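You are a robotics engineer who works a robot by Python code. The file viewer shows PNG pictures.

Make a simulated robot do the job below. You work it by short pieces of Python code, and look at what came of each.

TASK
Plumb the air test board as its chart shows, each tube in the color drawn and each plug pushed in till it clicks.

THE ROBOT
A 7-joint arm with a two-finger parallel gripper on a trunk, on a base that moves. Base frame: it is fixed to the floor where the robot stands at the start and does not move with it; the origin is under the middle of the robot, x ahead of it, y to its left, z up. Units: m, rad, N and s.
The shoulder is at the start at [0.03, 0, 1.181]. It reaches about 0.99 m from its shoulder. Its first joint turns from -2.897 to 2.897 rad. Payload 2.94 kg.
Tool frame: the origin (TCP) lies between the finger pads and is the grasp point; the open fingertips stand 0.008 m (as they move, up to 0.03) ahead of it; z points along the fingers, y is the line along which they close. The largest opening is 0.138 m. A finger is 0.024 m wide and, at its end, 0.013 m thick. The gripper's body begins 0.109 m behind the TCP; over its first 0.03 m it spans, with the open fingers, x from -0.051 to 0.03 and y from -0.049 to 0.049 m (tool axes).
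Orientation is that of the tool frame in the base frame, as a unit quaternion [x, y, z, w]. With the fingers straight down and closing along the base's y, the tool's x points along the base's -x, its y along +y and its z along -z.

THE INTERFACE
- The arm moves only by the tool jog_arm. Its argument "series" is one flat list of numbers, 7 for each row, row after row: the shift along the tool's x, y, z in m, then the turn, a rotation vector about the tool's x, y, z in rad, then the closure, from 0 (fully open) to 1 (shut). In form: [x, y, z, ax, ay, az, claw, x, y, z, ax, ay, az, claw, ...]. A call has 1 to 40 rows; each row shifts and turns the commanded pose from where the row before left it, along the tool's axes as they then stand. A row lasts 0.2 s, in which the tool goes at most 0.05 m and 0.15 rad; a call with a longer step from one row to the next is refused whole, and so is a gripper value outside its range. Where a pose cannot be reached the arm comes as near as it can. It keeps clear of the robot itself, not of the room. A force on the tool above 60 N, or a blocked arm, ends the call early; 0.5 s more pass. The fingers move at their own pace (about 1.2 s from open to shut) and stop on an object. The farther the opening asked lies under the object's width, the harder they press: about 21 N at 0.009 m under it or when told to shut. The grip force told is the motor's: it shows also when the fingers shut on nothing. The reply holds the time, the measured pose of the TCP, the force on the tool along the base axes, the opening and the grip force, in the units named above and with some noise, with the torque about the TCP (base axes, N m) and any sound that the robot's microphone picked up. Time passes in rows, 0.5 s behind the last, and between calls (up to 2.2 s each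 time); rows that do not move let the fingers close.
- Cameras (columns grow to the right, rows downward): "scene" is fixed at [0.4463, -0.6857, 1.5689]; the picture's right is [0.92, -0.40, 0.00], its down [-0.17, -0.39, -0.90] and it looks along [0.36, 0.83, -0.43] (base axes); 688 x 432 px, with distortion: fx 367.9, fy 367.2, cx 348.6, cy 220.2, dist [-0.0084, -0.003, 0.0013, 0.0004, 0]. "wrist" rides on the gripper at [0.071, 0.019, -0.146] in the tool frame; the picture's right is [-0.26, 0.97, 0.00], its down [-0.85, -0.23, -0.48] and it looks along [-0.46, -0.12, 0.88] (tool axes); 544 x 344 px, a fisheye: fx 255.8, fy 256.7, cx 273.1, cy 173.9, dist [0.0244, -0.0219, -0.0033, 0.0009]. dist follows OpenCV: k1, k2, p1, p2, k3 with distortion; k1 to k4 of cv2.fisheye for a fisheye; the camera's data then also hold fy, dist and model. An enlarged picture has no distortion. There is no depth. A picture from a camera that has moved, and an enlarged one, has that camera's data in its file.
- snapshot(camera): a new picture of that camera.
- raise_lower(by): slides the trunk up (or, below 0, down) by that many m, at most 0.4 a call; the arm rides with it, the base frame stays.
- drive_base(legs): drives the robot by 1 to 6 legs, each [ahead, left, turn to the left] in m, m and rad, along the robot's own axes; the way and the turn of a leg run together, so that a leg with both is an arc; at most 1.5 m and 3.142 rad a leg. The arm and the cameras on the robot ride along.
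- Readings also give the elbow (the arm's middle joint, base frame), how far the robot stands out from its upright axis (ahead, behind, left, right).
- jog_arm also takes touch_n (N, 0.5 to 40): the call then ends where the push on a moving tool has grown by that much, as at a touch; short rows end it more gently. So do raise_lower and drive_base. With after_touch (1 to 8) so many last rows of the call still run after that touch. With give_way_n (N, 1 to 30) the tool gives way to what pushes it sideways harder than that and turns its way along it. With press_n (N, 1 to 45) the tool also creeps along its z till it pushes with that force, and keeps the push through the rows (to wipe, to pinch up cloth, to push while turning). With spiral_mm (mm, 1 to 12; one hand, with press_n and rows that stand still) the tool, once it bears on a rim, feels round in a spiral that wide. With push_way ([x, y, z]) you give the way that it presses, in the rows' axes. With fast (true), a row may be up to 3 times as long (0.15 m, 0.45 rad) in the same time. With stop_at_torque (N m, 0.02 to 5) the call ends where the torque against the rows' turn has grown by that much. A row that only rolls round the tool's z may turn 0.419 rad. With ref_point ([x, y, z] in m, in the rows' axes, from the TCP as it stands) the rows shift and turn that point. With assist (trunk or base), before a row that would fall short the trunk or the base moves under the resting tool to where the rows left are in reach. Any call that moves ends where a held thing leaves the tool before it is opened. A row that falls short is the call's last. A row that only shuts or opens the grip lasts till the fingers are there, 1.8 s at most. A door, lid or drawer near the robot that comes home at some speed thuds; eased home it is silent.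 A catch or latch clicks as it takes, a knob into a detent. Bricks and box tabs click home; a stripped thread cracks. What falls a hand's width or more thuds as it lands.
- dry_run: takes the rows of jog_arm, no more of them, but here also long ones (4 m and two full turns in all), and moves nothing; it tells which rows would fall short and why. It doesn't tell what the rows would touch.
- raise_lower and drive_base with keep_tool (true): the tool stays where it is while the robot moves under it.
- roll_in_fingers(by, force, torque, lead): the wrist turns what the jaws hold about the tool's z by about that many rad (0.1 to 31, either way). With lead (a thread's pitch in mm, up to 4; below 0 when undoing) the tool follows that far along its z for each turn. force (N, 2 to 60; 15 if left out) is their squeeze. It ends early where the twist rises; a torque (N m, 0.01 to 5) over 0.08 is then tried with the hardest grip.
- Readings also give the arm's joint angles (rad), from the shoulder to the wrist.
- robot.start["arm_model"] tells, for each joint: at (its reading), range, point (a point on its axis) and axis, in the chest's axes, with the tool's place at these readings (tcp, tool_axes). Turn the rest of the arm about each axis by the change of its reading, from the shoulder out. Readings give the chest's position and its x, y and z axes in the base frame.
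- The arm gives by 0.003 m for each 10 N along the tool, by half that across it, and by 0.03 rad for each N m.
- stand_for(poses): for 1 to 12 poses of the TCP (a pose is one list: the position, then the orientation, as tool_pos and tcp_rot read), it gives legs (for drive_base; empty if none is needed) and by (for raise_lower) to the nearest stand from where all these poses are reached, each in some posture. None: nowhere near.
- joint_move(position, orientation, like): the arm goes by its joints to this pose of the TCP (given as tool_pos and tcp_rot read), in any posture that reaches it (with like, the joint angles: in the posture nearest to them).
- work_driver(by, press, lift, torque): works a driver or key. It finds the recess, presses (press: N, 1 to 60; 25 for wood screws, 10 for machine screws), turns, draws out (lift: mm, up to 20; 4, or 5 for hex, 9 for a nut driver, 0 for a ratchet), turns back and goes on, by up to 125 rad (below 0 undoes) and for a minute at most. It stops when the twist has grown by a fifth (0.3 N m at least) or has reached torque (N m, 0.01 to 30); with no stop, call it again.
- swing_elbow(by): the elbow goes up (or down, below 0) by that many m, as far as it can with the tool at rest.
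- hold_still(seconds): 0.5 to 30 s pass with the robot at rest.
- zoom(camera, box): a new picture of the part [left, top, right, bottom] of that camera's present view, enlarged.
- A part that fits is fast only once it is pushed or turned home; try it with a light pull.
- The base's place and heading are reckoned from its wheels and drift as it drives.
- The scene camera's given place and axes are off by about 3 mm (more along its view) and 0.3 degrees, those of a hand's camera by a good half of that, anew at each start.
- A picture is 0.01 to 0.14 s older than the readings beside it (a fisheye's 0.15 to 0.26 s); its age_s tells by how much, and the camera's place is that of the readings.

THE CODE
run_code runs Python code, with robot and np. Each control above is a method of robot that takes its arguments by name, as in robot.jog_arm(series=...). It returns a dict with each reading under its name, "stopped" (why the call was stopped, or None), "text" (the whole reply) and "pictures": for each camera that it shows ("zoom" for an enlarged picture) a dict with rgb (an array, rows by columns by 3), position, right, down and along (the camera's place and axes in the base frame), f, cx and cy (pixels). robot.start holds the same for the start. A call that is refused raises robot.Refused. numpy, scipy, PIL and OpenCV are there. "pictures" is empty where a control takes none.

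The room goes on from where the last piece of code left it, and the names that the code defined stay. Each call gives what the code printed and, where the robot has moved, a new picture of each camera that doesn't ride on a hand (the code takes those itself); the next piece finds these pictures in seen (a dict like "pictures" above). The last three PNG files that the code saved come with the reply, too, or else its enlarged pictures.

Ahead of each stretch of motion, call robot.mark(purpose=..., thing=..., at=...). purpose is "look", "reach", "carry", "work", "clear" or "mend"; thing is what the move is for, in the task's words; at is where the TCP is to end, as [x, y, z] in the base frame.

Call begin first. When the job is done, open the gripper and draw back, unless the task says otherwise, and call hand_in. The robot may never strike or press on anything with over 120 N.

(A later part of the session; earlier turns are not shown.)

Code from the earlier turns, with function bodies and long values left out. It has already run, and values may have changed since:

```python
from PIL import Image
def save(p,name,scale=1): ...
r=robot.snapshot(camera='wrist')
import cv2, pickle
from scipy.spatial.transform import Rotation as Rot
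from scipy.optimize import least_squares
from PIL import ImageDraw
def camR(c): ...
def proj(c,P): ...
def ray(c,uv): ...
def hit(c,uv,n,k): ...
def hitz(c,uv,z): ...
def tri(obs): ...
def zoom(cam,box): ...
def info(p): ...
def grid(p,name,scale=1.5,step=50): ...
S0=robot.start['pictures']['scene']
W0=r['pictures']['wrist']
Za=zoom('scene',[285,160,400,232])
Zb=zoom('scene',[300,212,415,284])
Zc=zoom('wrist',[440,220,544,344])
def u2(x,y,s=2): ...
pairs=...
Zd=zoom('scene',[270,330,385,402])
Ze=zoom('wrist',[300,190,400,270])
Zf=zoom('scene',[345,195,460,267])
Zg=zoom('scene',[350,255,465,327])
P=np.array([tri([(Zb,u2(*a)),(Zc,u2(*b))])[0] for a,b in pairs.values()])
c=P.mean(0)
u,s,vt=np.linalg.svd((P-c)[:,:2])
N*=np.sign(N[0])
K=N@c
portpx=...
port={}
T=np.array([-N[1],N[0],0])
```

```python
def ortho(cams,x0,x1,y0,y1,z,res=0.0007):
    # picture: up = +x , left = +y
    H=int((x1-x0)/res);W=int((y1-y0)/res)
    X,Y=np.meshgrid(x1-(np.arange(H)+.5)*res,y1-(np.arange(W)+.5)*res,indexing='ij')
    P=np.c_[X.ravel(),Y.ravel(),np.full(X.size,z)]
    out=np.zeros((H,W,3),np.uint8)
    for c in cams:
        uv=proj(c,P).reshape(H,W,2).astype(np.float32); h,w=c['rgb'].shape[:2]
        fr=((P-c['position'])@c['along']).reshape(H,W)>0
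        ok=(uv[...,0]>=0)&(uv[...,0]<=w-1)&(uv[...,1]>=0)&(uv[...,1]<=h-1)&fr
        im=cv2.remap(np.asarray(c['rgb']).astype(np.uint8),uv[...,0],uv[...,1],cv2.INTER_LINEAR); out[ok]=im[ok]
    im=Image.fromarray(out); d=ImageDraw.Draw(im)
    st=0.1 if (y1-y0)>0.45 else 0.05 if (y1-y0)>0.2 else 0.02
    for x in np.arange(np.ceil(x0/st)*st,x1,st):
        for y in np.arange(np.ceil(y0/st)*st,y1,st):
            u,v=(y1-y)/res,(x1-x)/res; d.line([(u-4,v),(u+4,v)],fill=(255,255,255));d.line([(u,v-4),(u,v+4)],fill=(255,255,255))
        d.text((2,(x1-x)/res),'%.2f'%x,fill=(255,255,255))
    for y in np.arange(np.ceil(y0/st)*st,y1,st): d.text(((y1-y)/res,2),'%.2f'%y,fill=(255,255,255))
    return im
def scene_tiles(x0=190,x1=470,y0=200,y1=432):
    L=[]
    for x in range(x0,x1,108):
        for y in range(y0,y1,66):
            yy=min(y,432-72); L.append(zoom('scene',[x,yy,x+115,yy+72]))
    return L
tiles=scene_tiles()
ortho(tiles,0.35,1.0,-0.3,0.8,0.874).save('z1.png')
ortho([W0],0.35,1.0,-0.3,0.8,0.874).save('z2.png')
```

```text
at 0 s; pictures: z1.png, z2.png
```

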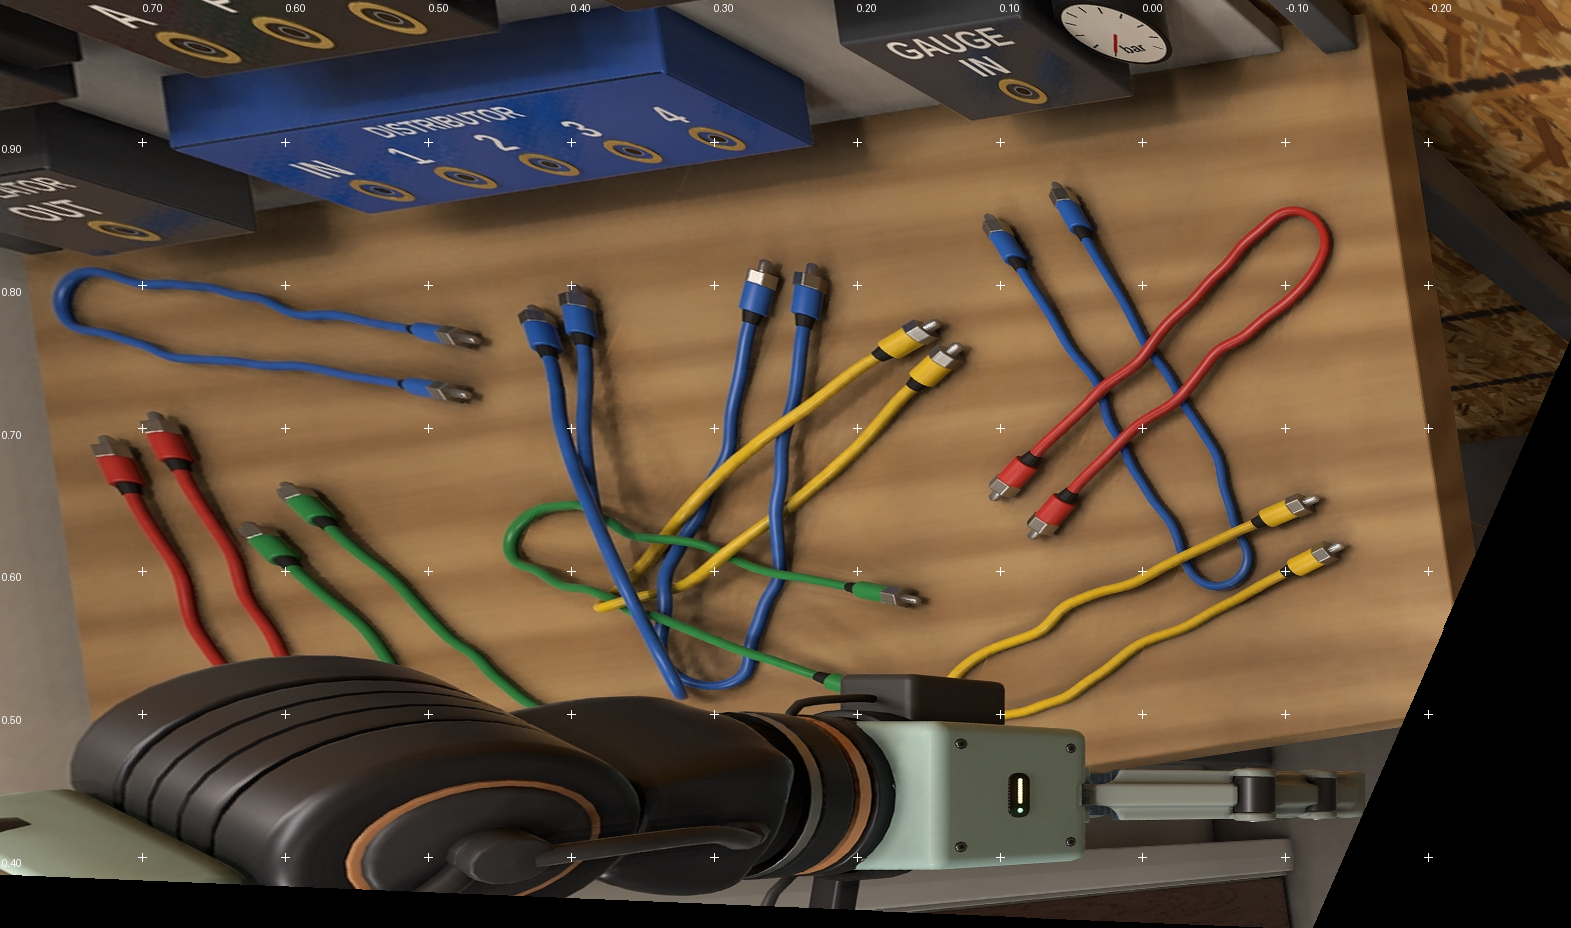

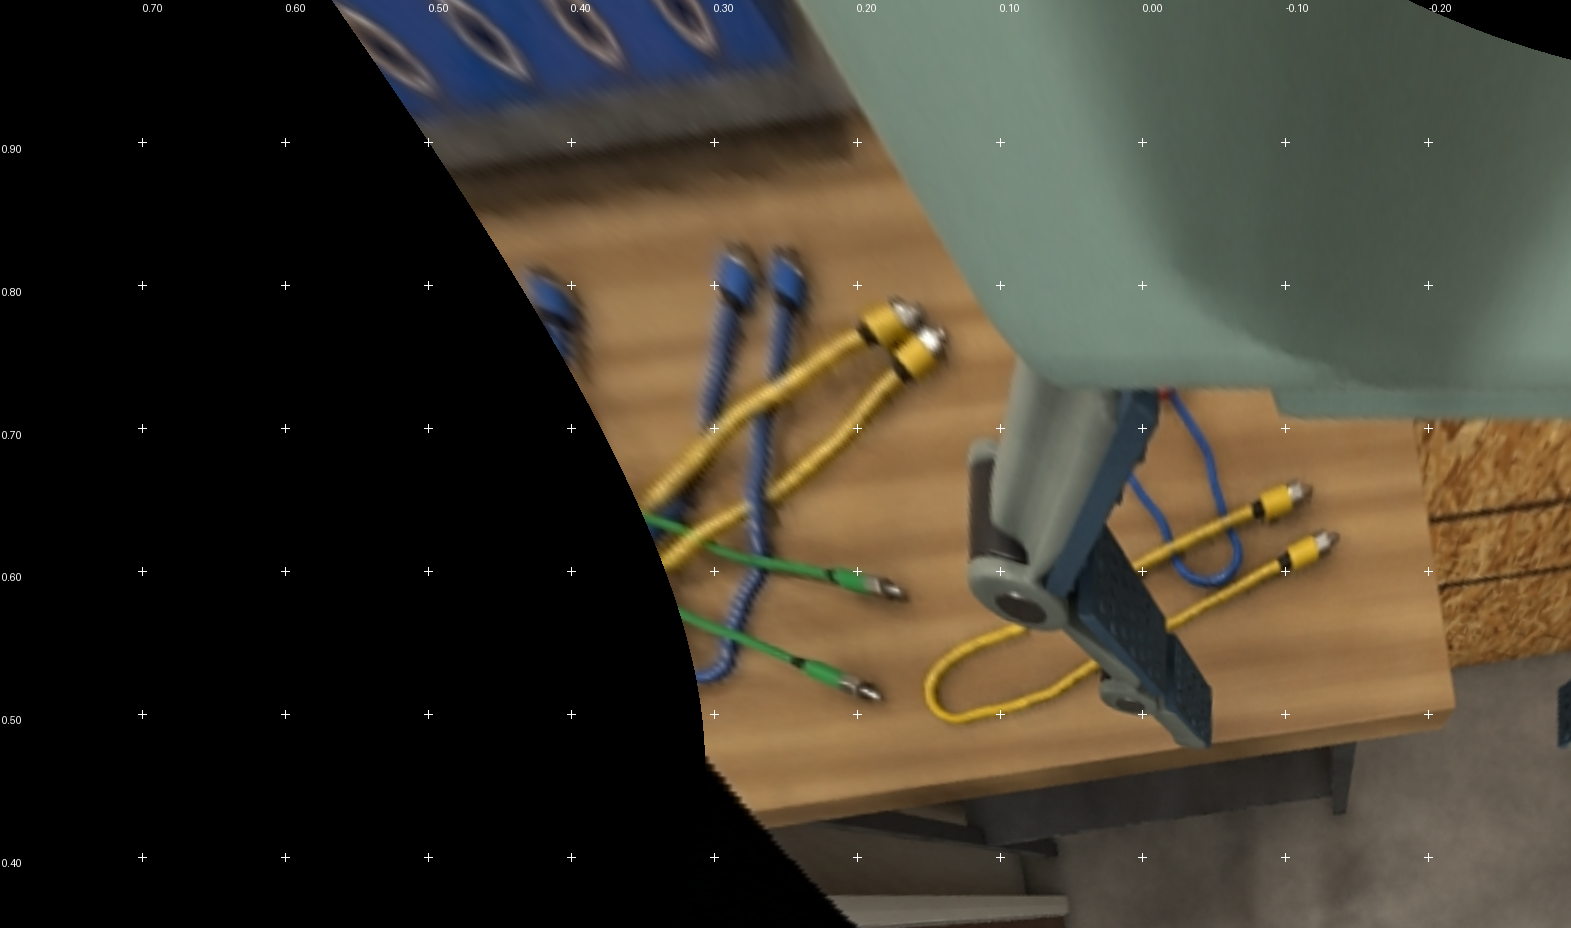

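```python
AM=robot.start['arm_model']; q0=np.array(AM['at']); QR=np.array(AM['range']); AP=np.array(AM['point']); AX=np.array(AM['axis']); AX/=np.linalg.norm(AX,axis=1)[:,None]
TCP0=np.array(AM['tcp']); R0=np.array(AM['tool_axes']).T
def fk(q,pts=False):
    R=np.eye(3);p=np.zeros(3);J=[];A=[]
    for i in range(7):
        J.append(R@AP[i]+p);A.append(R@AX[i])
        Ri=Rot.from_rotvec(AX[i]*(q[i]-q0[i])).as_matrix()
        p=p+R@(AP[i]-Ri@AP[i]); R=R@Ri
    if pts: return R@TCP0+p,R@R0,np.array(J),np.array(A)
    return R@TCP0+p,R@R0
def ik(p,R,qi,it=150):
    q=np.array(qi,float)
    for _ in range(it):
        pp,RR,J,A=fk(q,True); e=np.r_[p-pp,0.3*Rot.from_matrix(R@RR.T).as_rotvec()]
        if np.linalg.norm(e)<1e-4: break
        Jm=np.vstack([np.cross(A,pp-J).T,0.3*A.T]); dq=Jm.T@np.linalg.solve(Jm@Jm.T+1e-4*np.eye(6),e)
        dq*=min(1,0.3/np.abs(dq).max()); q=np.clip(q+dq,QR[:,0],QR[:,1])
    return q,np.linalg.norm(e)
Z=np.array([0,0,1.])
def toolR(d,th,roll=0):
    d=np.array(d,float); d=d/np.linalg.norm(d); up=Z-d*(d@Z); up/=np.linalg.norm(up)
    z=np.sin(th)*d-np.cos(th)*up; x=-np.cos(th)*d-np.sin(th)*up
    return Rot.from_rotvec(d*roll).as_matrix()@np.c_[x,np.cross(z,x),z]
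for a in [0.035,0.3,0.6,2.56]:
    q=q0.copy(); q[3]=a; _,_,J,_=fk(q,True); print(a,np.linalg.norm(J[5]-J[1]))
plugs0={'B1a':((0.825,0.094),(.87,.5)),'B1b':((0.85,0.05),(.88,.47)),'R1a':((.671,.087),(-.72,.69)),'R1b':((.644,.061),(-.77,.64)),'Y1a':((.642,-.096),(.38,-.92)),'Y1b':((.606,-.113),(.45,-.89)),
'B2a':((.791,.271),(.97,-.22)),'B2b':((.789,.234),(.99,-.1)),'Y2a':((.761,.17),(.48,-.87)),'Y2b':((.74,.149),(.65,-.75)),'G1a':((.586,.19),(-.2,-.98)),'G1b':((.52,.212),(-.4,-.92)),
'B3a':((.766,.422),(.93,.35)),'B3b':((.776,.394),(.99,.1)),'B4a':((.767,.5),(-.15,-.99)),'B4b':((.728,.505),(-.17,-.98)),'R2a':((.672,.716),(.87,.5)),'R2b':((.687,.681),(.88,.47)),'G2a':((.616,.61),(.65,.75)),'G2b':((.644,.583),(.63,.77))}
TH=np.radians(30)
def test(bn,bt,hd,cz=1.181):
    b=bn*N+bt*T+cz*Z; Rb=Rot.from_euler('z',hd).as_matrix(); out=[]
    L=[(k,np.r_[v[0],0.877],np.r_[v[1],0]) for k,v in plugs0.items()]+[(k,v-0.022*N,N) for k,v in port.items()]
    for k,g,d in L:
        R=toolR(d,TH); p=g-0.022*R[:,2]; pl=Rb.T@(p-b)
        qi=np.array([-np.arctan2(pl[1],pl[0]),0.7,0,1.4,0,0.8,0]); yaw=np.arctan2(d[1],d[0])-hd; qi[6]=np.clip(-yaw-qi[0],-2.9,2.9)
        q,e=ik(pl,Rb.T@R,qi); out.append((k,round(e,3),q.round(2)))
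    return out
for o in test(0.13,0.22,0.167): print(o)
```

```text
0.035 0.7111020151106251
0.3 0.7122674741660568
0.6 0.6985287677559875
2.56 0.2692940709566694
('B1a', np.float64(0.0), array([ 0.72,  1.07,  0.33,  1.23,  0.25,  0.57, -1.15]))
('B1b', np.float64(0.0), array([ 0.72,  1.17,  0.29,  1.  ,  0.25,  0.69, -1.13]))
('R1a', np.float64(0.0), array([ 0.56,  1.41,  0.09,  0.47,  0.11,  1.75, -2.74]))
('R1b', np.float64(0.0), array([ 0.6 ,  1.32,  0.07,  0.65,  0.08,  1.68, -2.86]))
('Y1a', np.float64(0.0), array([ 0.26,  0.87, -0.43,  1.74, -0.27,  0.23,  1.11]))
('Y1b', np.float64(0.0), array([ 0.32,  0.81, -0.43,  1.87, -0.21,  0.1 ,  0.91]))
('B2a', np.float64(0.0), array([-0.12,  0.87, -0.23,  1.65, -0.11,  0.15,  0.5 ]))
('B2b', np.float64(0.0), array([ 0.09,  0.84, -0.08,  1.68, -0.04,  0.1 ,  0.17]))
('Y2a', np.float64(0.0), array([-0.18,  0.98, -0.38,  1.47, -0.32,  0.57,  1.48]))
('Y2b', np.float64(0.0), array([-0.18,  0.89, -0.43,  1.68, -0.3 ,  0.32,  1.24]))
('G1a', np.float64(0.0), array([-0.25,  0.83, -0.31,  1.76, -0.36,  0.81,  2.23]))
('G1b', np.float64(0.0), array([-0.26,  0.77, -0.26,  1.89, -0.32,  0.85,  2.45]))
('B3a', np.float64(0.0), array([-0.01,  0.84,  0.09,  1.68,  0.04,  0.1 , -0.17]))
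('B3b', np.float64(0.0), array([-0.18,  0.85, -0.12,  1.66, -0.05,  0.12,  0.24]))
('B4a', np.float64(0.063), array([-0.41,  1.47, -0.18,  0.33, -0.2 ,  1.64,  2.26]))
('B4b', np.float64(0.038), array([-0.43,  1.47, -0.17,  0.33, -0.2 ,  1.67,  2.31]))
('R2a', np.float64(0.0), array([-0.68,  0.96, -0.14,  1.42, -0.08,  0.26,  0.34]))
('R2b', np.float64(0.0), array([-0.62,  0.94, -0.13,  1.47, -0.07,  0.23,  0.31]))
('G2a', np.float64(0.0), array([-0.21,  0.77,  0.25,  1.87,  0.09,  0.01, -0.44]))
('G2b', np.float64(0.0), array([-0.07,  0.8 ,  0.31,  1.83,  0.13,  0.06, -0.61]))
('VO', np.float64(0.0), array([-0.45,  0.72, -0.12,  1.06, -0.14,  0.88,  0.44]))
('VC', np.float64(0.0), array([-0.31,  0.63, -0.09,  1.2 , -0.11,  0.8 ,  0.31]))
('DS', np.float64(0.0), array([-0.05,  0.57, -0.01,  1.31, -0.02,  0.74,  0.05]))
('DO', np.float64(0.0), array([ 0.26,  0.61,  0.07,  1.24,  0.09,  0.78, -0.26]))
('CA', np.float64(0.0), array([-0.46,  0.79, -0.14,  1.24, -0.15,  0.63,  0.48]))
('CP', np.float64(0.0), array([-0.37,  0.74, -0.12,  1.33, -0.12,  0.58,  0.39]))
('CB', np.float64(0.0), array([-0.27,  0.71, -0.09,  1.39, -0.09,  0.54,  0.28]))
('RO', np.float64(0.0), array([-0.51,  0.96, -0.19,  1.26, -0.14,  0.46,  0.54]))
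('DA', np.float64(0.0), array([ 0.03,  0.67,  0.01,  1.45,  0.01,  0.49, -0.03]))
('DP', np.float64(0.0), array([ 0.14,  0.68,  0.05,  1.44,  0.05,  0.5 , -0.15]))
('DB', np.float64(0.0), array([ 0.25,  0.7 ,  0.09,  1.4 ,  0.09,  0.53, -0.26]))
('MI', np.float64(0.0), array([-0.18,  0.85, -0.08,  1.48, -0.05,  0.3 ,  0.19]))
('M1', np.float64(0.0), array([-0.05,  0.83, -0.02,  1.5 , -0.01,  0.29,  0.05]))
('M2', np.float64(0.0), array([ 0.08,  0.84,  0.04,  1.49,  0.02,  0.29, -0.08]))
('M3', np.float64(0.0), array([ 0.21,  0.85,  0.09,  1.47,  0.06,  0.31, -0.22]))
('M4', np.float64(0.0), array([ 0.33,  0.88,  0.14,  1.42,  0.09,  0.34, -0.35]))
('BP', np.float64(0.0), array([ 0.5 ,  0.83,  0.15,  1.18,  0.16,  0.66, -0.53]))
('BA', np.float64(0.0), array([ 0.57,  0.91,  0.16,  1.03,  0.17,  0.75, -0.6 ]))
('JI', np.float64(0.0), array([ 0.59,  0.93,  0.14,  0.69,  0.17,  1.08, -0.57]))
('GI', np.float64(0.0), array([ 0.63,  1.11,  0.2 ,  0.97,  0.17,  0.63, -0.7 ]))
at 0 s; pictures: none, as the robot has not moved
```

```python
def nt(P): P=np.asarray(P); return np.array([P@N,P@T,P[2]])
def B(n,t,z): return n*N+t*T+z*Z
for nm,uv,z in [('door frame foot',(862,35),0),('door foot',(862,15),0),('left leg foot',(884,95),0),('right leg foot',(566,199),0),('table corner',(470,348),0.868),('table edge',(1060,133),0.868),('bucket bench leg',(272,238),0)]:
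    print(nm,nt(hitz(W0,u2(*uv),z)))
for nm,uv,z in [('table far-left',(291,219.5),0.868),('table left edge',(222,236),0.868),('table right back',(459,350),0.868),('post foot',(451,348),0.868),('door frame foot',(212,417),0)]:
    print(nm,nt(hitz(S0,uv,z)))
z=zoom('wrist',[380,0,544,110]); save(z,'z1.png',1.5)
z=zoom('scene',[0,180,344,432]); save(z,'z2.png',1.5)
z=zoom('scene',[150,290,290,432]); save(z,'z3.png',1.5)
```

```text
door frame foot [0.4568 0.5808 0.    ]
door foot [0.4088 0.6014 0.    ]
left leg foot [0.6156 0.5949 0.    ]
right leg foot [ 0.5812 -0.2532  0.    ]
table corner [ 0.463 -0.299  0.868]
table edge [0.4779 0.1892 0.868 ]
bucket bench leg [ 0.3322 -0.9501  0.    ]
table far-left [0.9274 0.6368 0.868 ]
table left edge [0.6231 0.647  0.868 ]
table right back [ 0.9492 -0.314   0.868 ]
post foot [ 0.9373 -0.298   0.868 ]
door frame foot [0.4263 0.57   0.    ]
at 0 s; pictures: z1.png, z2.png, z3.png
```

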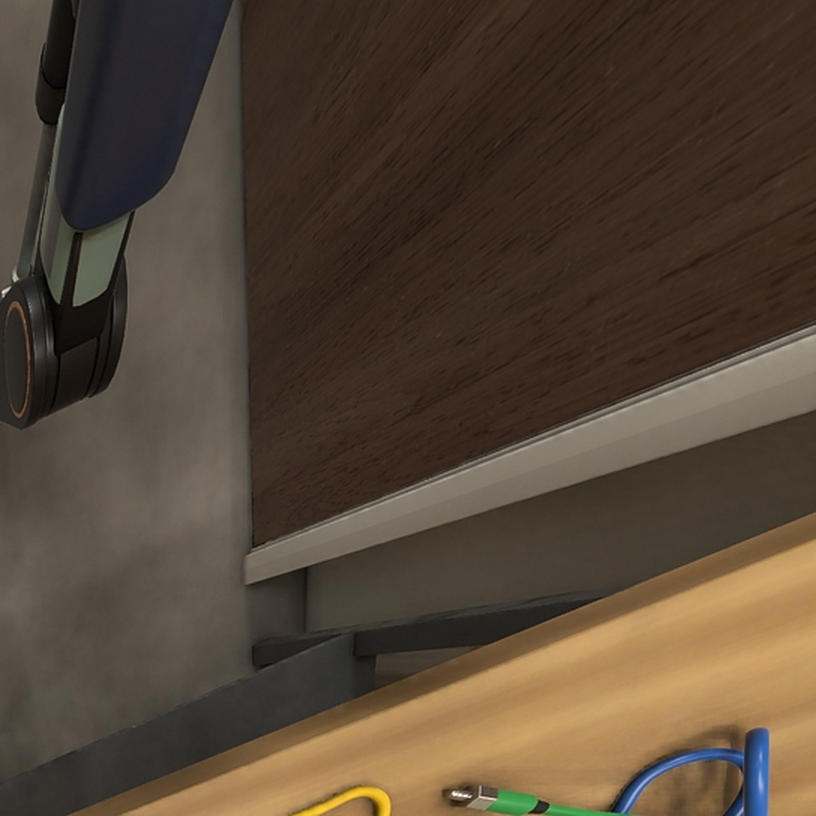

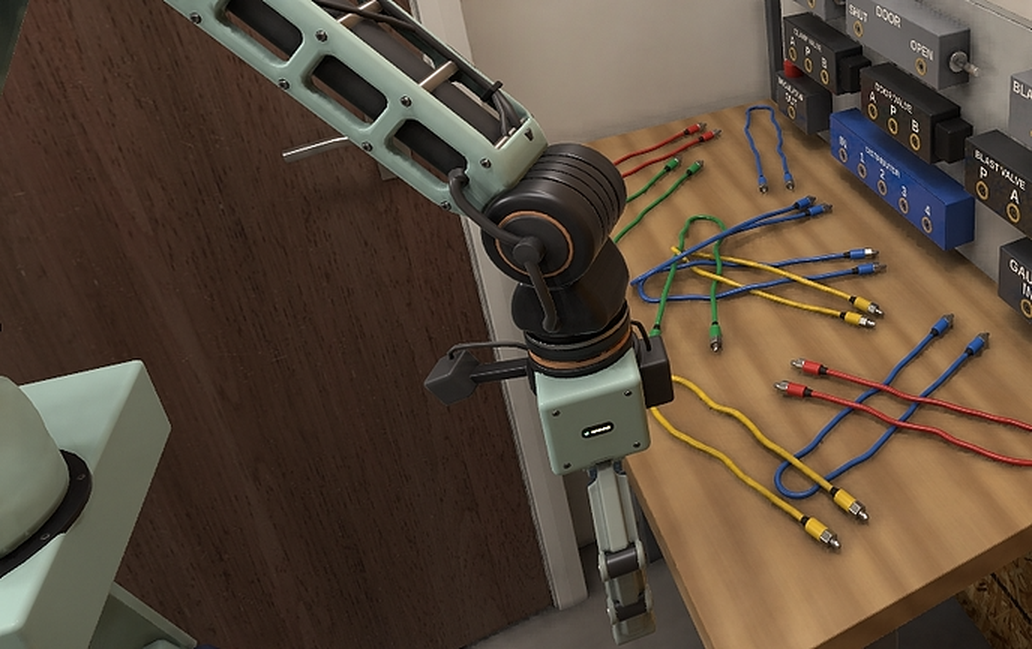

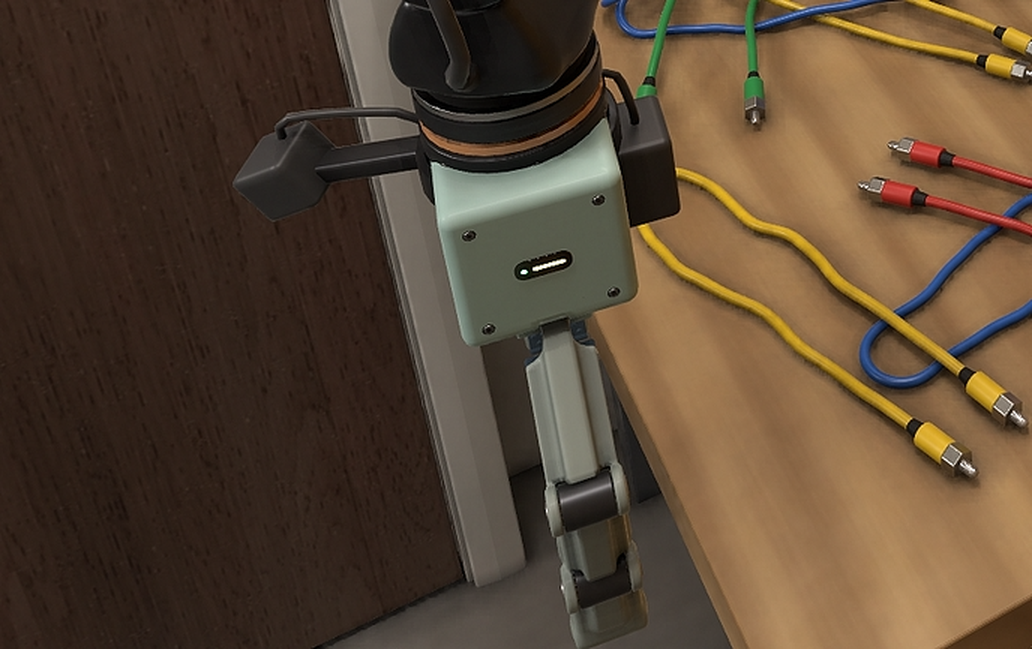

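```python
from scipy.spatial.transform import Slerp
from scipy.interpolate import PchipInterpolator
ST={'r':robot.start}
def pose(r=None):
    r=r or ST['r']; return np.array(r['tool_pos'],float),Rot.from_quat(r['tcp_rot']).as_matrix()
def rep(r,full=False):
    ST['r']=r; p,R=pose(r)
    print('t',r['time'],'nt',nt(p),'F(n,t,z)',nt(np.array(r['ft_force'])).round(1),'gap',r['finger_gap'],'gf',r['finger_force'],'stop',r['stopped'],'q',np.round(r['joint angles'],2),'elb',nt(np.array(r['elbow'])).round(2))
    for l in r['text'].split('\n'):
        if full or not any(l.startswith(k) for k in ['time','tool_pos','tcp_rot','ft_force','moment','finger_','joint angles','elbow','trunk travel','robot x','stands out','chest']): print('   >',l)
    return r
robot.mark(purpose='reach',thing='blue tube',at=[0.557,0.098,1.0])
r=rep(robot.drive_base(legs=[[0.112,0.251,0]]),True)
W1=robot.snapshot(camera='wrist')['pictures']['wrist']; save(W1,'z1.png',2)
```

```text
t 2.8 nt [0.5625 0.0038 0.9999] F(n,t,z) [-0.7  0.4 -0.5] gap 0.1381 gf 0.0 stop None q [ 0.18  0.41 -0.22  1.96  0.12  0.78 -0.46] elb [0.34 0.16 1.49]
   > time: 2.8
   > tool_pos: [0.5541, 0.0971, 0.9999]
   > tcp_rot: [0.002, 1.0, 0.0, 0.0]
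   > ft_force: [-0.8, 0.3, -0.5]
   > moment: [0.01, -0.02, 0.01]
   > finger_gap: 0.1381
   > finger_force: 0.0
   > joint angles: [0.175, 0.414, -0.215, 1.963, 0.12, 0.777, -0.457]
   > elbow: [0.3127, 0.2135, 1.4945]
   > trunk travel left (down, up): [-0.401, 0.052]
   > robot x, y, heading: [0.1039, 0.2517, -0.005]
   > stands out: [0.497, 0.283, 0.283, 0.283]
   > chest position: [0.1107, 0.252, 1.1808]
   > chest axes: [[1.0, -0.0041, 0.0], [0.0041, 1.0, 0.0], [0.0, 0.0, 1.0]]
at 3 s; pictures: scene, z1.png
```

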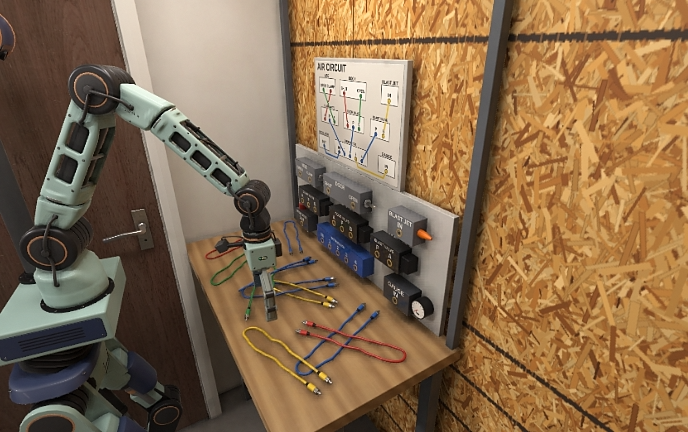

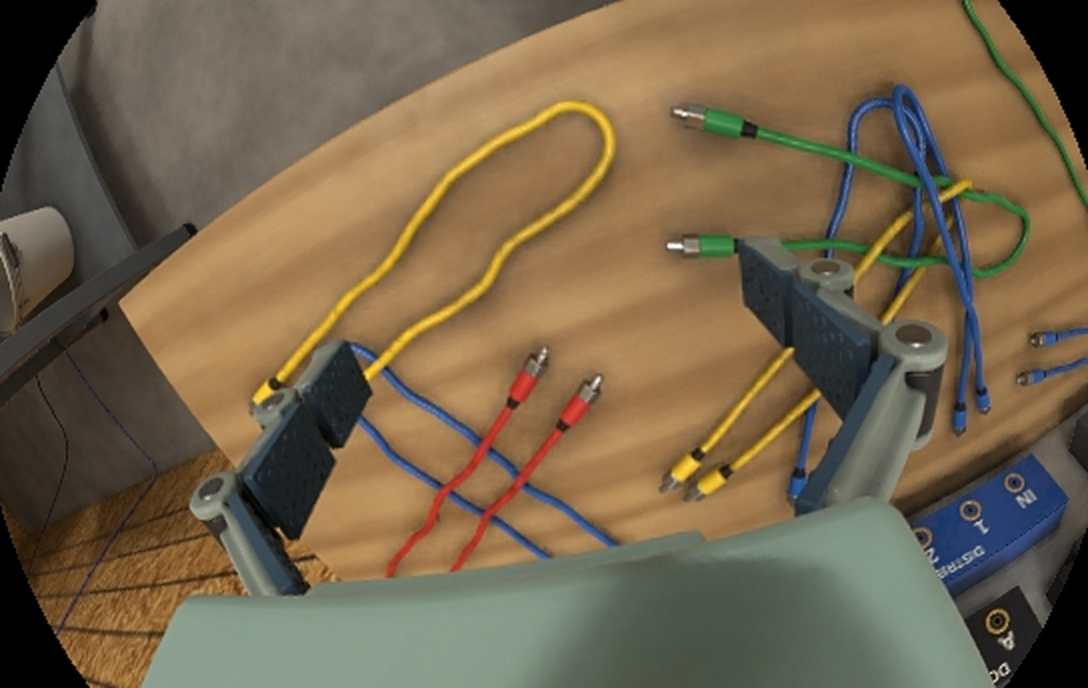

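```python
def snap(): 
    p=robot.snapshot(camera='wrist')['pictures']['wrist']; return p
def wz(W,P,half=45):
    u,v=proj(W,P)[0]; z=zoom('wrist',[max(0,u-half),max(0,v-half),min(544,u+half),min(344,v+half)]); return z
def sz(P,half=57):
    u,v=proj(S0,P)[0]; return zoom('scene',[max(0,u-half),max(0,v-half*.63),min(688,u+half),min(432,v+half*.63)])
def plane_patch(c,P,a,b,half,res):
    n=int(2*half/res); s=(np.arange(n)-(n-1)/2)*res
    G=P+s[None,:,None]*a+s[:,None,None]*b
    uv=proj(c,G.reshape(-1,3)).reshape(n,n,2).astype(np.float32)
    return cv2.remap(np.asarray(c['rgb']).astype(np.uint8),uv[...,0],uv[...,1],cv2.INTER_CUBIC),s
def ring(c,P,half=0.024,res=0.0002):
    im,s=plane_patch(c,P,-T,-Z,half,res); f=im.astype(float)+1
    R_,G_,B_=f[...,0],f[...,1],f[...,2]
    m=((R_-B_)/R_>0.45)&(G_/R_>0.62)&(G_/R_<0.92)&(R_>60)
    m=m.astype(np.float32); n=len(s); yy,xx=np.mgrid[:n,:n]; best=None
    for ro in [0.0095,0.0105,0.0115]:
        k=int((ro+0.002)/res); ky,kx=np.mgrid[-k:k+1,-k:k+1]; rr=np.hypot(kx,ky)*res
        ker=((rr<ro)&(rr>ro*.68)).astype(np.float32); neg=((rr<ro*.6)|((rr>ro+.0005)&(rr<ro+.002))).astype(np.float32)
        sc=cv2.filter2D(m,-1,ker/ker.sum()-neg/neg.sum(),borderType=cv2.BORDER_CONSTANT); i=np.unravel_index(sc.argmax(),sc.shape)
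        if best is None or sc[i]>best[0]: best=(sc[i],ro,i)
    sc,ro,(cy,cx)=best
    if sc<0.3: return None
    # outer edge points
    g=cv2.GaussianBlur(m,(0,0),1.0); pts=[]
    for a in np.linspace(0,2*np.pi,90,endpoint=False):
        rs=np.arange(ro*.8,ro*1.25,res/4)/res; x=cx+rs*np.cos(a); y=cy+rs*np.sin(a)
        v=cv2.remap(g,x[None].astype(np.float32),y[None].astype(np.float32),cv2.INTER_LINEAR)[0]
        if v[0]>.5 and v[-1]<.5: j=np.argmax(v<.5); pts.append((x[j],y[j]))
    pts=np.array(pts)
    if len(pts)<25: return None
    sol=least_squares(lambda p:np.hypot(pts[:,0]-p[0],pts[:,1]-p[1])-p[2],[cx,cy,ro/res],loss='soft_l1',f_scale=0.5).x
    Q=P-T*(sol[0]-(n-1)/2)*res-Z*(sol[1]-(n-1)/2)*res
    cv2.circle(im,(int(sol[0]*16),int(sol[1]*16)),int(sol[2]*16),(255,0,255),1,cv2.LINE_AA,4)
    return dict(P=Q,r=sol[2]*res,score=float(sc),n=len(pts),uv=proj(c,Q)[0],im=im)
OBS=[]  # (port, caminfo, uv)
def look_ports(W,keys,name='z3.png',maxang=75):
    ims=[]
    for k in keys:
        v=port[k]-W['position']; 
        if np.degrees(np.arccos(v@W['along']/np.linalg.norm(v)))>maxang: continue
        u,vv=proj(W,port[k])[0]
        if not(8<u<536 and 8<vv<336): continue
        z=wz(W,port[k],45); o=ring(z,port[k])
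        if o is None: continue
        OBS.append((k,info(z),o['uv'],o['n'])); print(k,nt(o['P']),'r %.4f sc %.2f n %d'%(o['r'],o['score'],o['n'])); 
        cv2.putText(o['im'],k,(3,18),0,.6,(255,255,255),1); ims.append(o['im'])
    if ims and name:
        while len(ims)%5: ims.append(np.zeros_like(ims[0]))
        Image.fromarray(np.vstack([np.hstack(ims[i:i+5]) for i in range(0,len(ims),5)])).save(name)
SOBS={}
for k in port:
    z=sz(port[k]); o=ring(z,port[k])
    if o: SOBS[k]=(info(z),o['uv']); print('scene',k,nt(o['P']),round(o['r'],4),o['n'])
look_ports(W1,port.keys())
za=wz(W1,[0.77,0.41,0.877],45); save(za,'z1.png',2)
zb=sz([0.75,0.41,0.877]); save(zb,'z2.png',2)
```

```text
scene VO [0.8955 0.4484 1.1397] 0.0103 90
scene VC [0.8955 0.3715 1.139 ] 0.0105 90
scene DS [0.8955 0.2409 1.138 ] 0.0106 90
scene DO [0.8955 0.0944 1.1366] 0.0108 90
scene CA [0.8955 0.4399 1.0352] 0.0106 79
scene CP [0.8955 0.3904 1.0342] 0.0109 90
scene CB [0.8955 0.3403 1.0334] 0.0109 90
scene RO [0.8955 0.4576 0.9304] 0.0111 81
scene DA [0.8955 0.2094 1.0316] 0.0111 90
scene DP [0.8955 0.1585 1.0311] 0.0111 90
scene DB [0.8955 0.1074 1.0305] 0.0111 90
scene MI [0.8955 0.2939 0.9272] 0.0098 45
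scene M1 [0.8955 0.2405 0.9263] 0.01 90
scene M2 [0.8955 0.187  0.9255] 0.0101 90
scene M3 [0.8955 0.1332 0.9248] 0.0102 90
scene M4 [0.8955 0.0792 0.924 ] 0.0102 90
scene BP [ 0.8955 -0.0307  1.029 ] 0.0111 90
scene BA [ 0.8955 -0.0863  1.0284] 0.0111 90
scene JI [ 0.8955 -0.1183  1.1351] 0.0107 90
scene GI [ 0.8955 -0.1184  0.9208] 0.0112 90
DA [0.8955 0.2145 1.0353] r 0.0108 sc 0.98 n 90
M1 [0.8955 0.2475 0.9302] r 0.0100 sc 0.68 n 90
M2 [0.8955 0.1926 0.9295] r 0.0103 sc 0.49 n 57
at 3 s; pictures: z3.png, z1.png, z2.png
```

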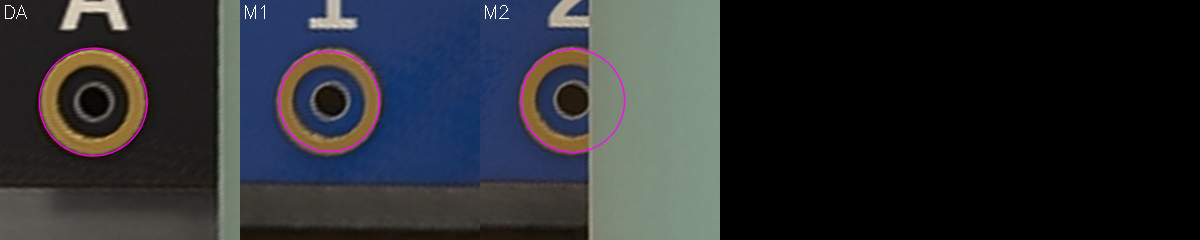

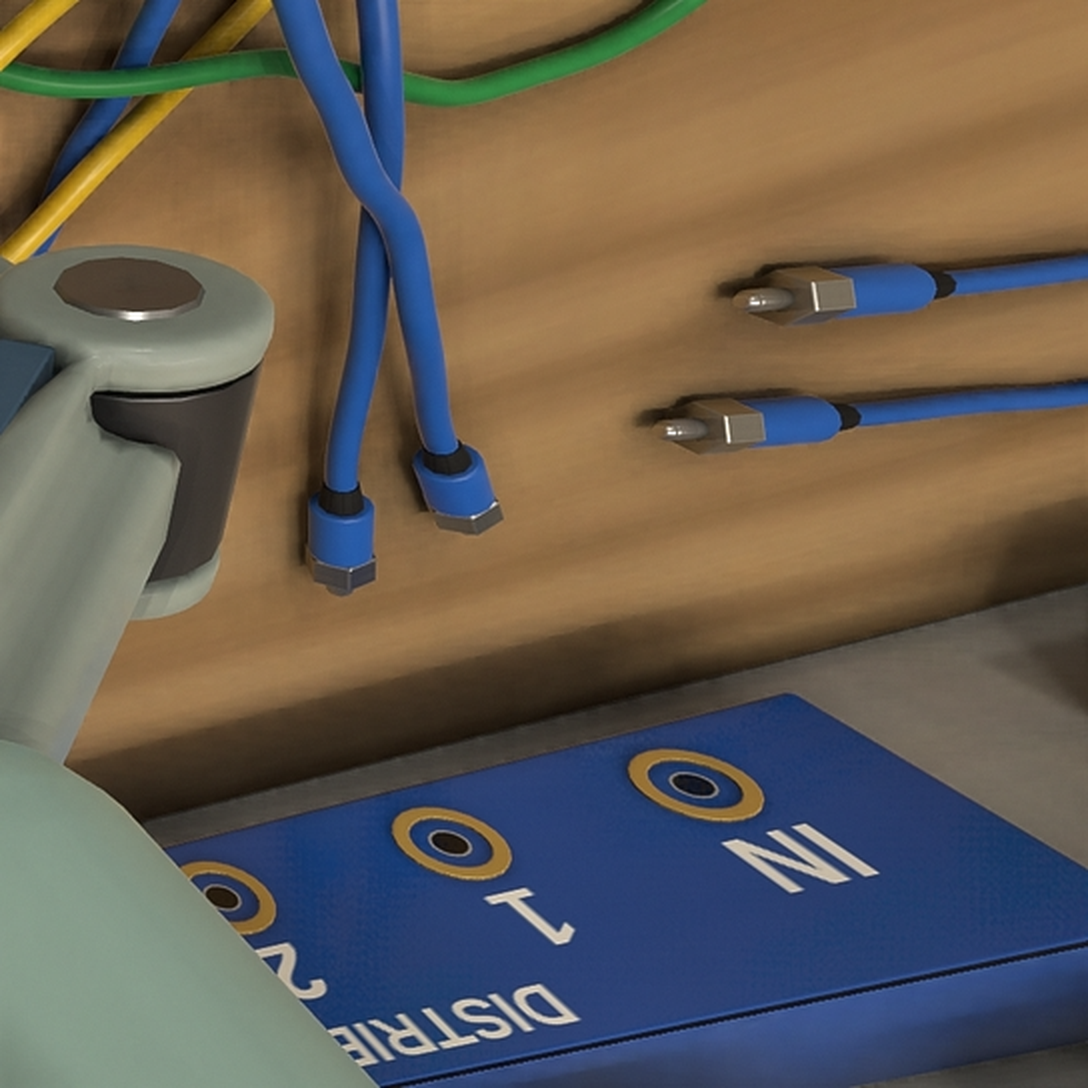

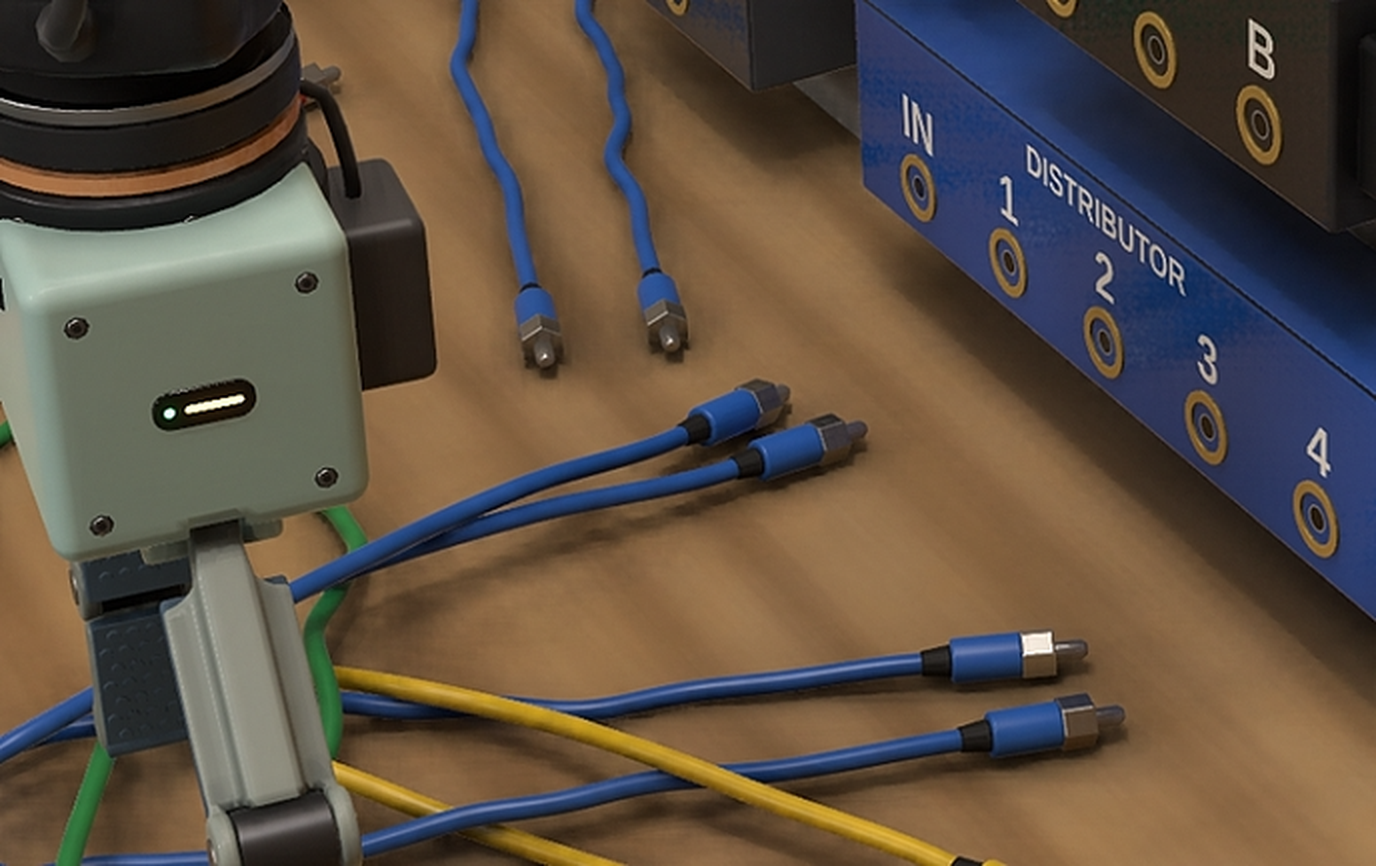

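```python
zr=wz(W1,[0.655,0.08,0.877],45); save(zr,'z1.png',2)
zg=wz(W1,[0.555,0.20,0.877],45); save(zg,'z2.png',2)
zs=sz([0.6,0.14,0.877]); save(zs,'z3.png',2)
```

```text
at 3 s; pictures: z1.png, z2.png, z3.png
```

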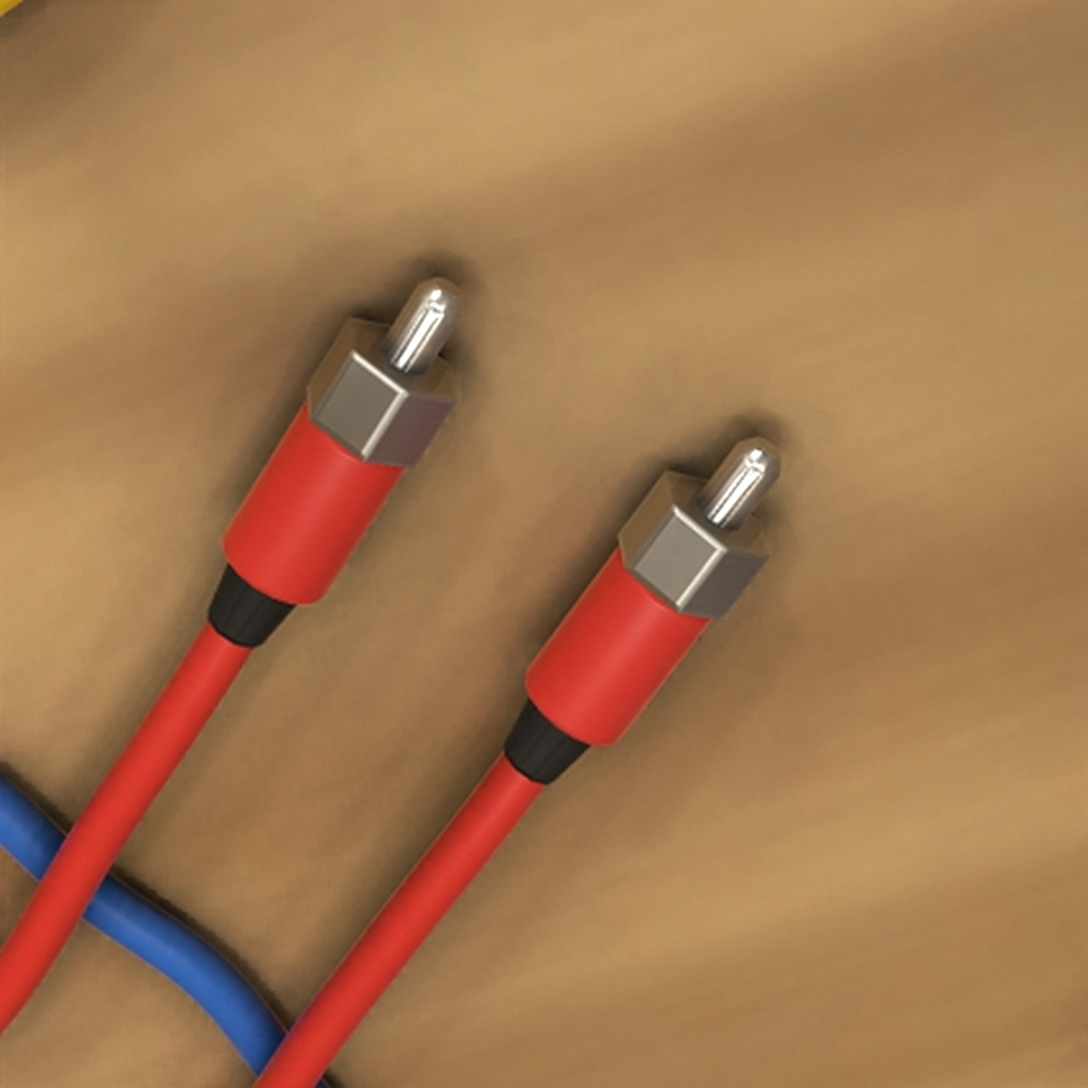

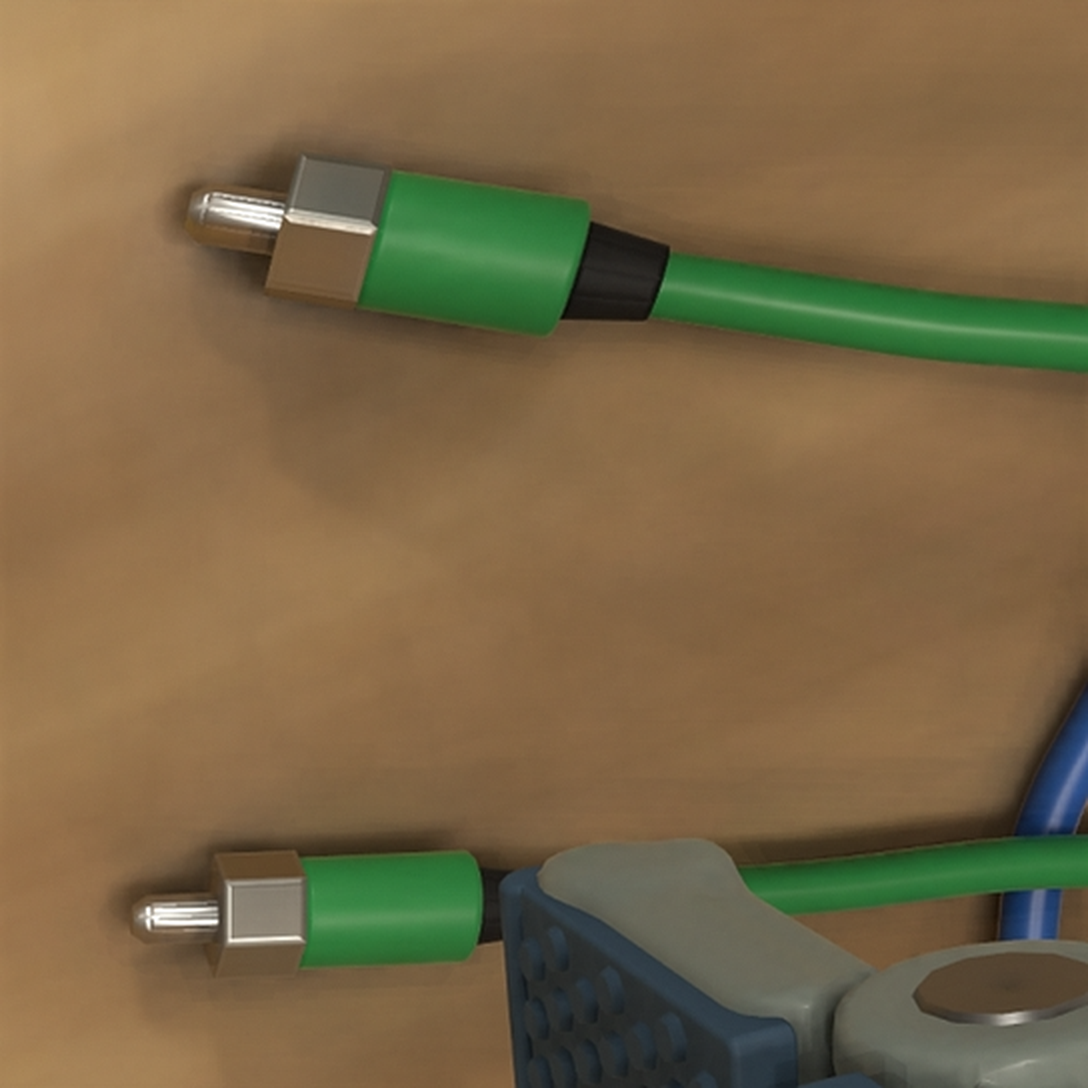

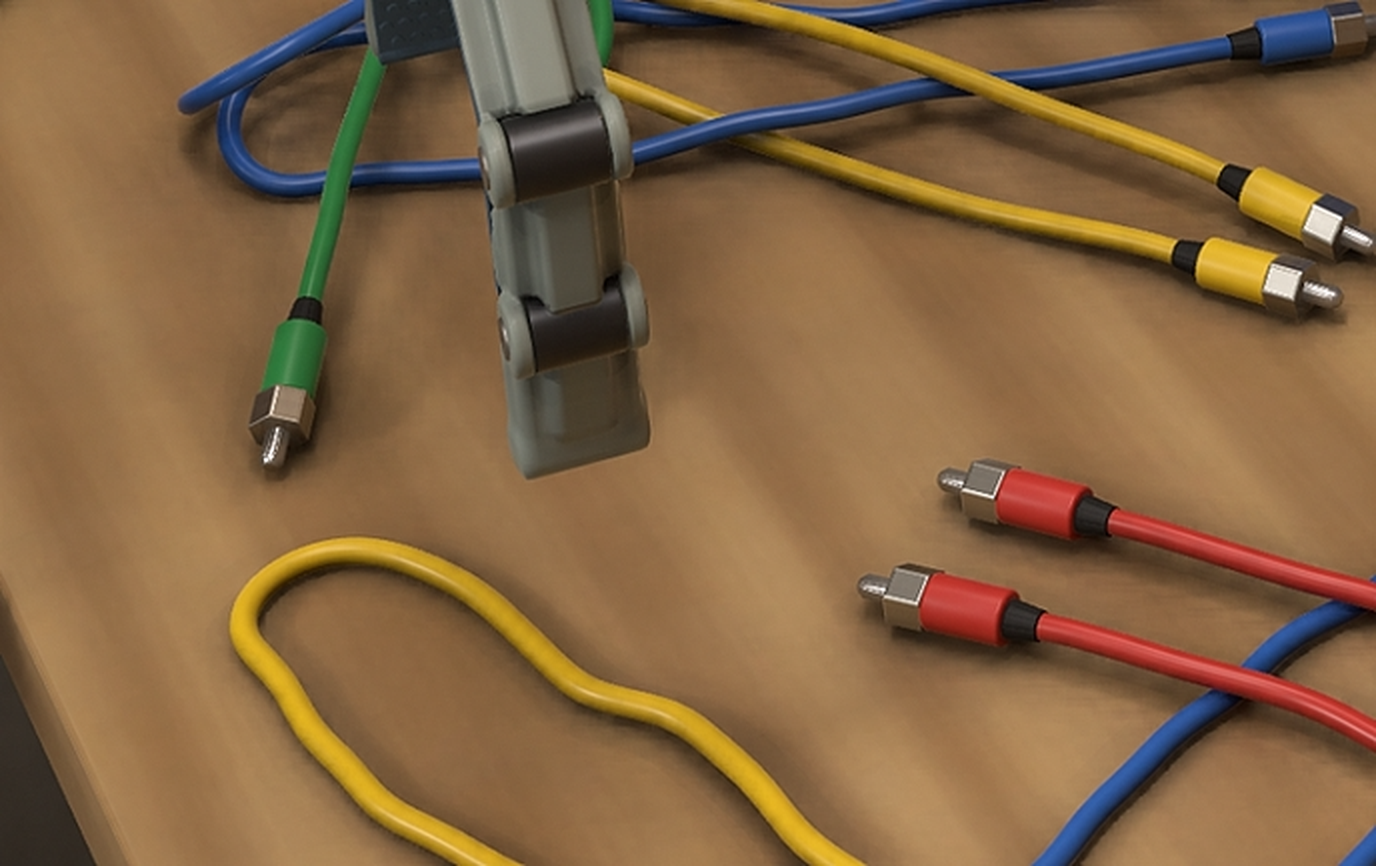

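```python
pts=[hitz(zg,u2(*a),0.877) for a in [(186,213),(283,224),(376,238),(575,268),(658,284)]]
print([round(np.linalg.norm(p-pts[0]),4) for p in pts])
def width(c,a,b,P):
    o,d1=ray(c,u2(*a));_,d2=ray(c,u2(*b)); return np.arccos(d1@d2)*np.linalg.norm(P-o)
print('sleeve',width(zg,(490,186),(468,324),pts[3]),'nut',width(zg,(350,162),(325,303),pts[2]),'nip',width(zg,(245,190),(236,250),pts[1]),'tube',width(zg,(720,260),(710,324),pts[4]),'boot',width(zg,(590,222),(565,318),pts[3]))
pts=[hitz(zg,u2(*a),0.877) for a in [(131,919),(220,916),(304,912),(479,906)]]
print([round(np.linalg.norm(p-pts[0]),4) for p in pts])
print('sleeve',width(zg,(390,854),(392,966),pts[3]),'nut',width(zg,(255,852),(257,976),pts[2]))
print(tri([(zr,u2(442,283)),(zs,u2(860,585))]),tri([(zr,u2(765,443)),(zs,u2(940,478))]),tri([(zg,u2(133,919)),(zs,u2(271,462))]))
```

```text
[np.float64(0.0), np.float64(0.01), np.float64(0.0198), np.float64(0.0408), np.float64(0.0497)]
sleeve 0.012848182513604143 nut 0.012936125624863464 nip 0.005477381321702509 tube 0.005915149337338219 boot 0.008912256308336426
[np.float64(0.0), np.float64(0.0103), np.float64(0.02), np.float64(0.0402)]
sleeve 0.012903074905089294 nut 0.014203845582581101
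(array([0.6235, 0.0777, 0.8747]), [0.0006, 0.0006]) (array([0.6509, 0.1054, 0.8744]), [0.001, 0.001]) (array([0.5342, 0.1441, 0.9142]), [0.0309, 0.0309])
at 3 s; pictures: none, as the robot has not moved
```

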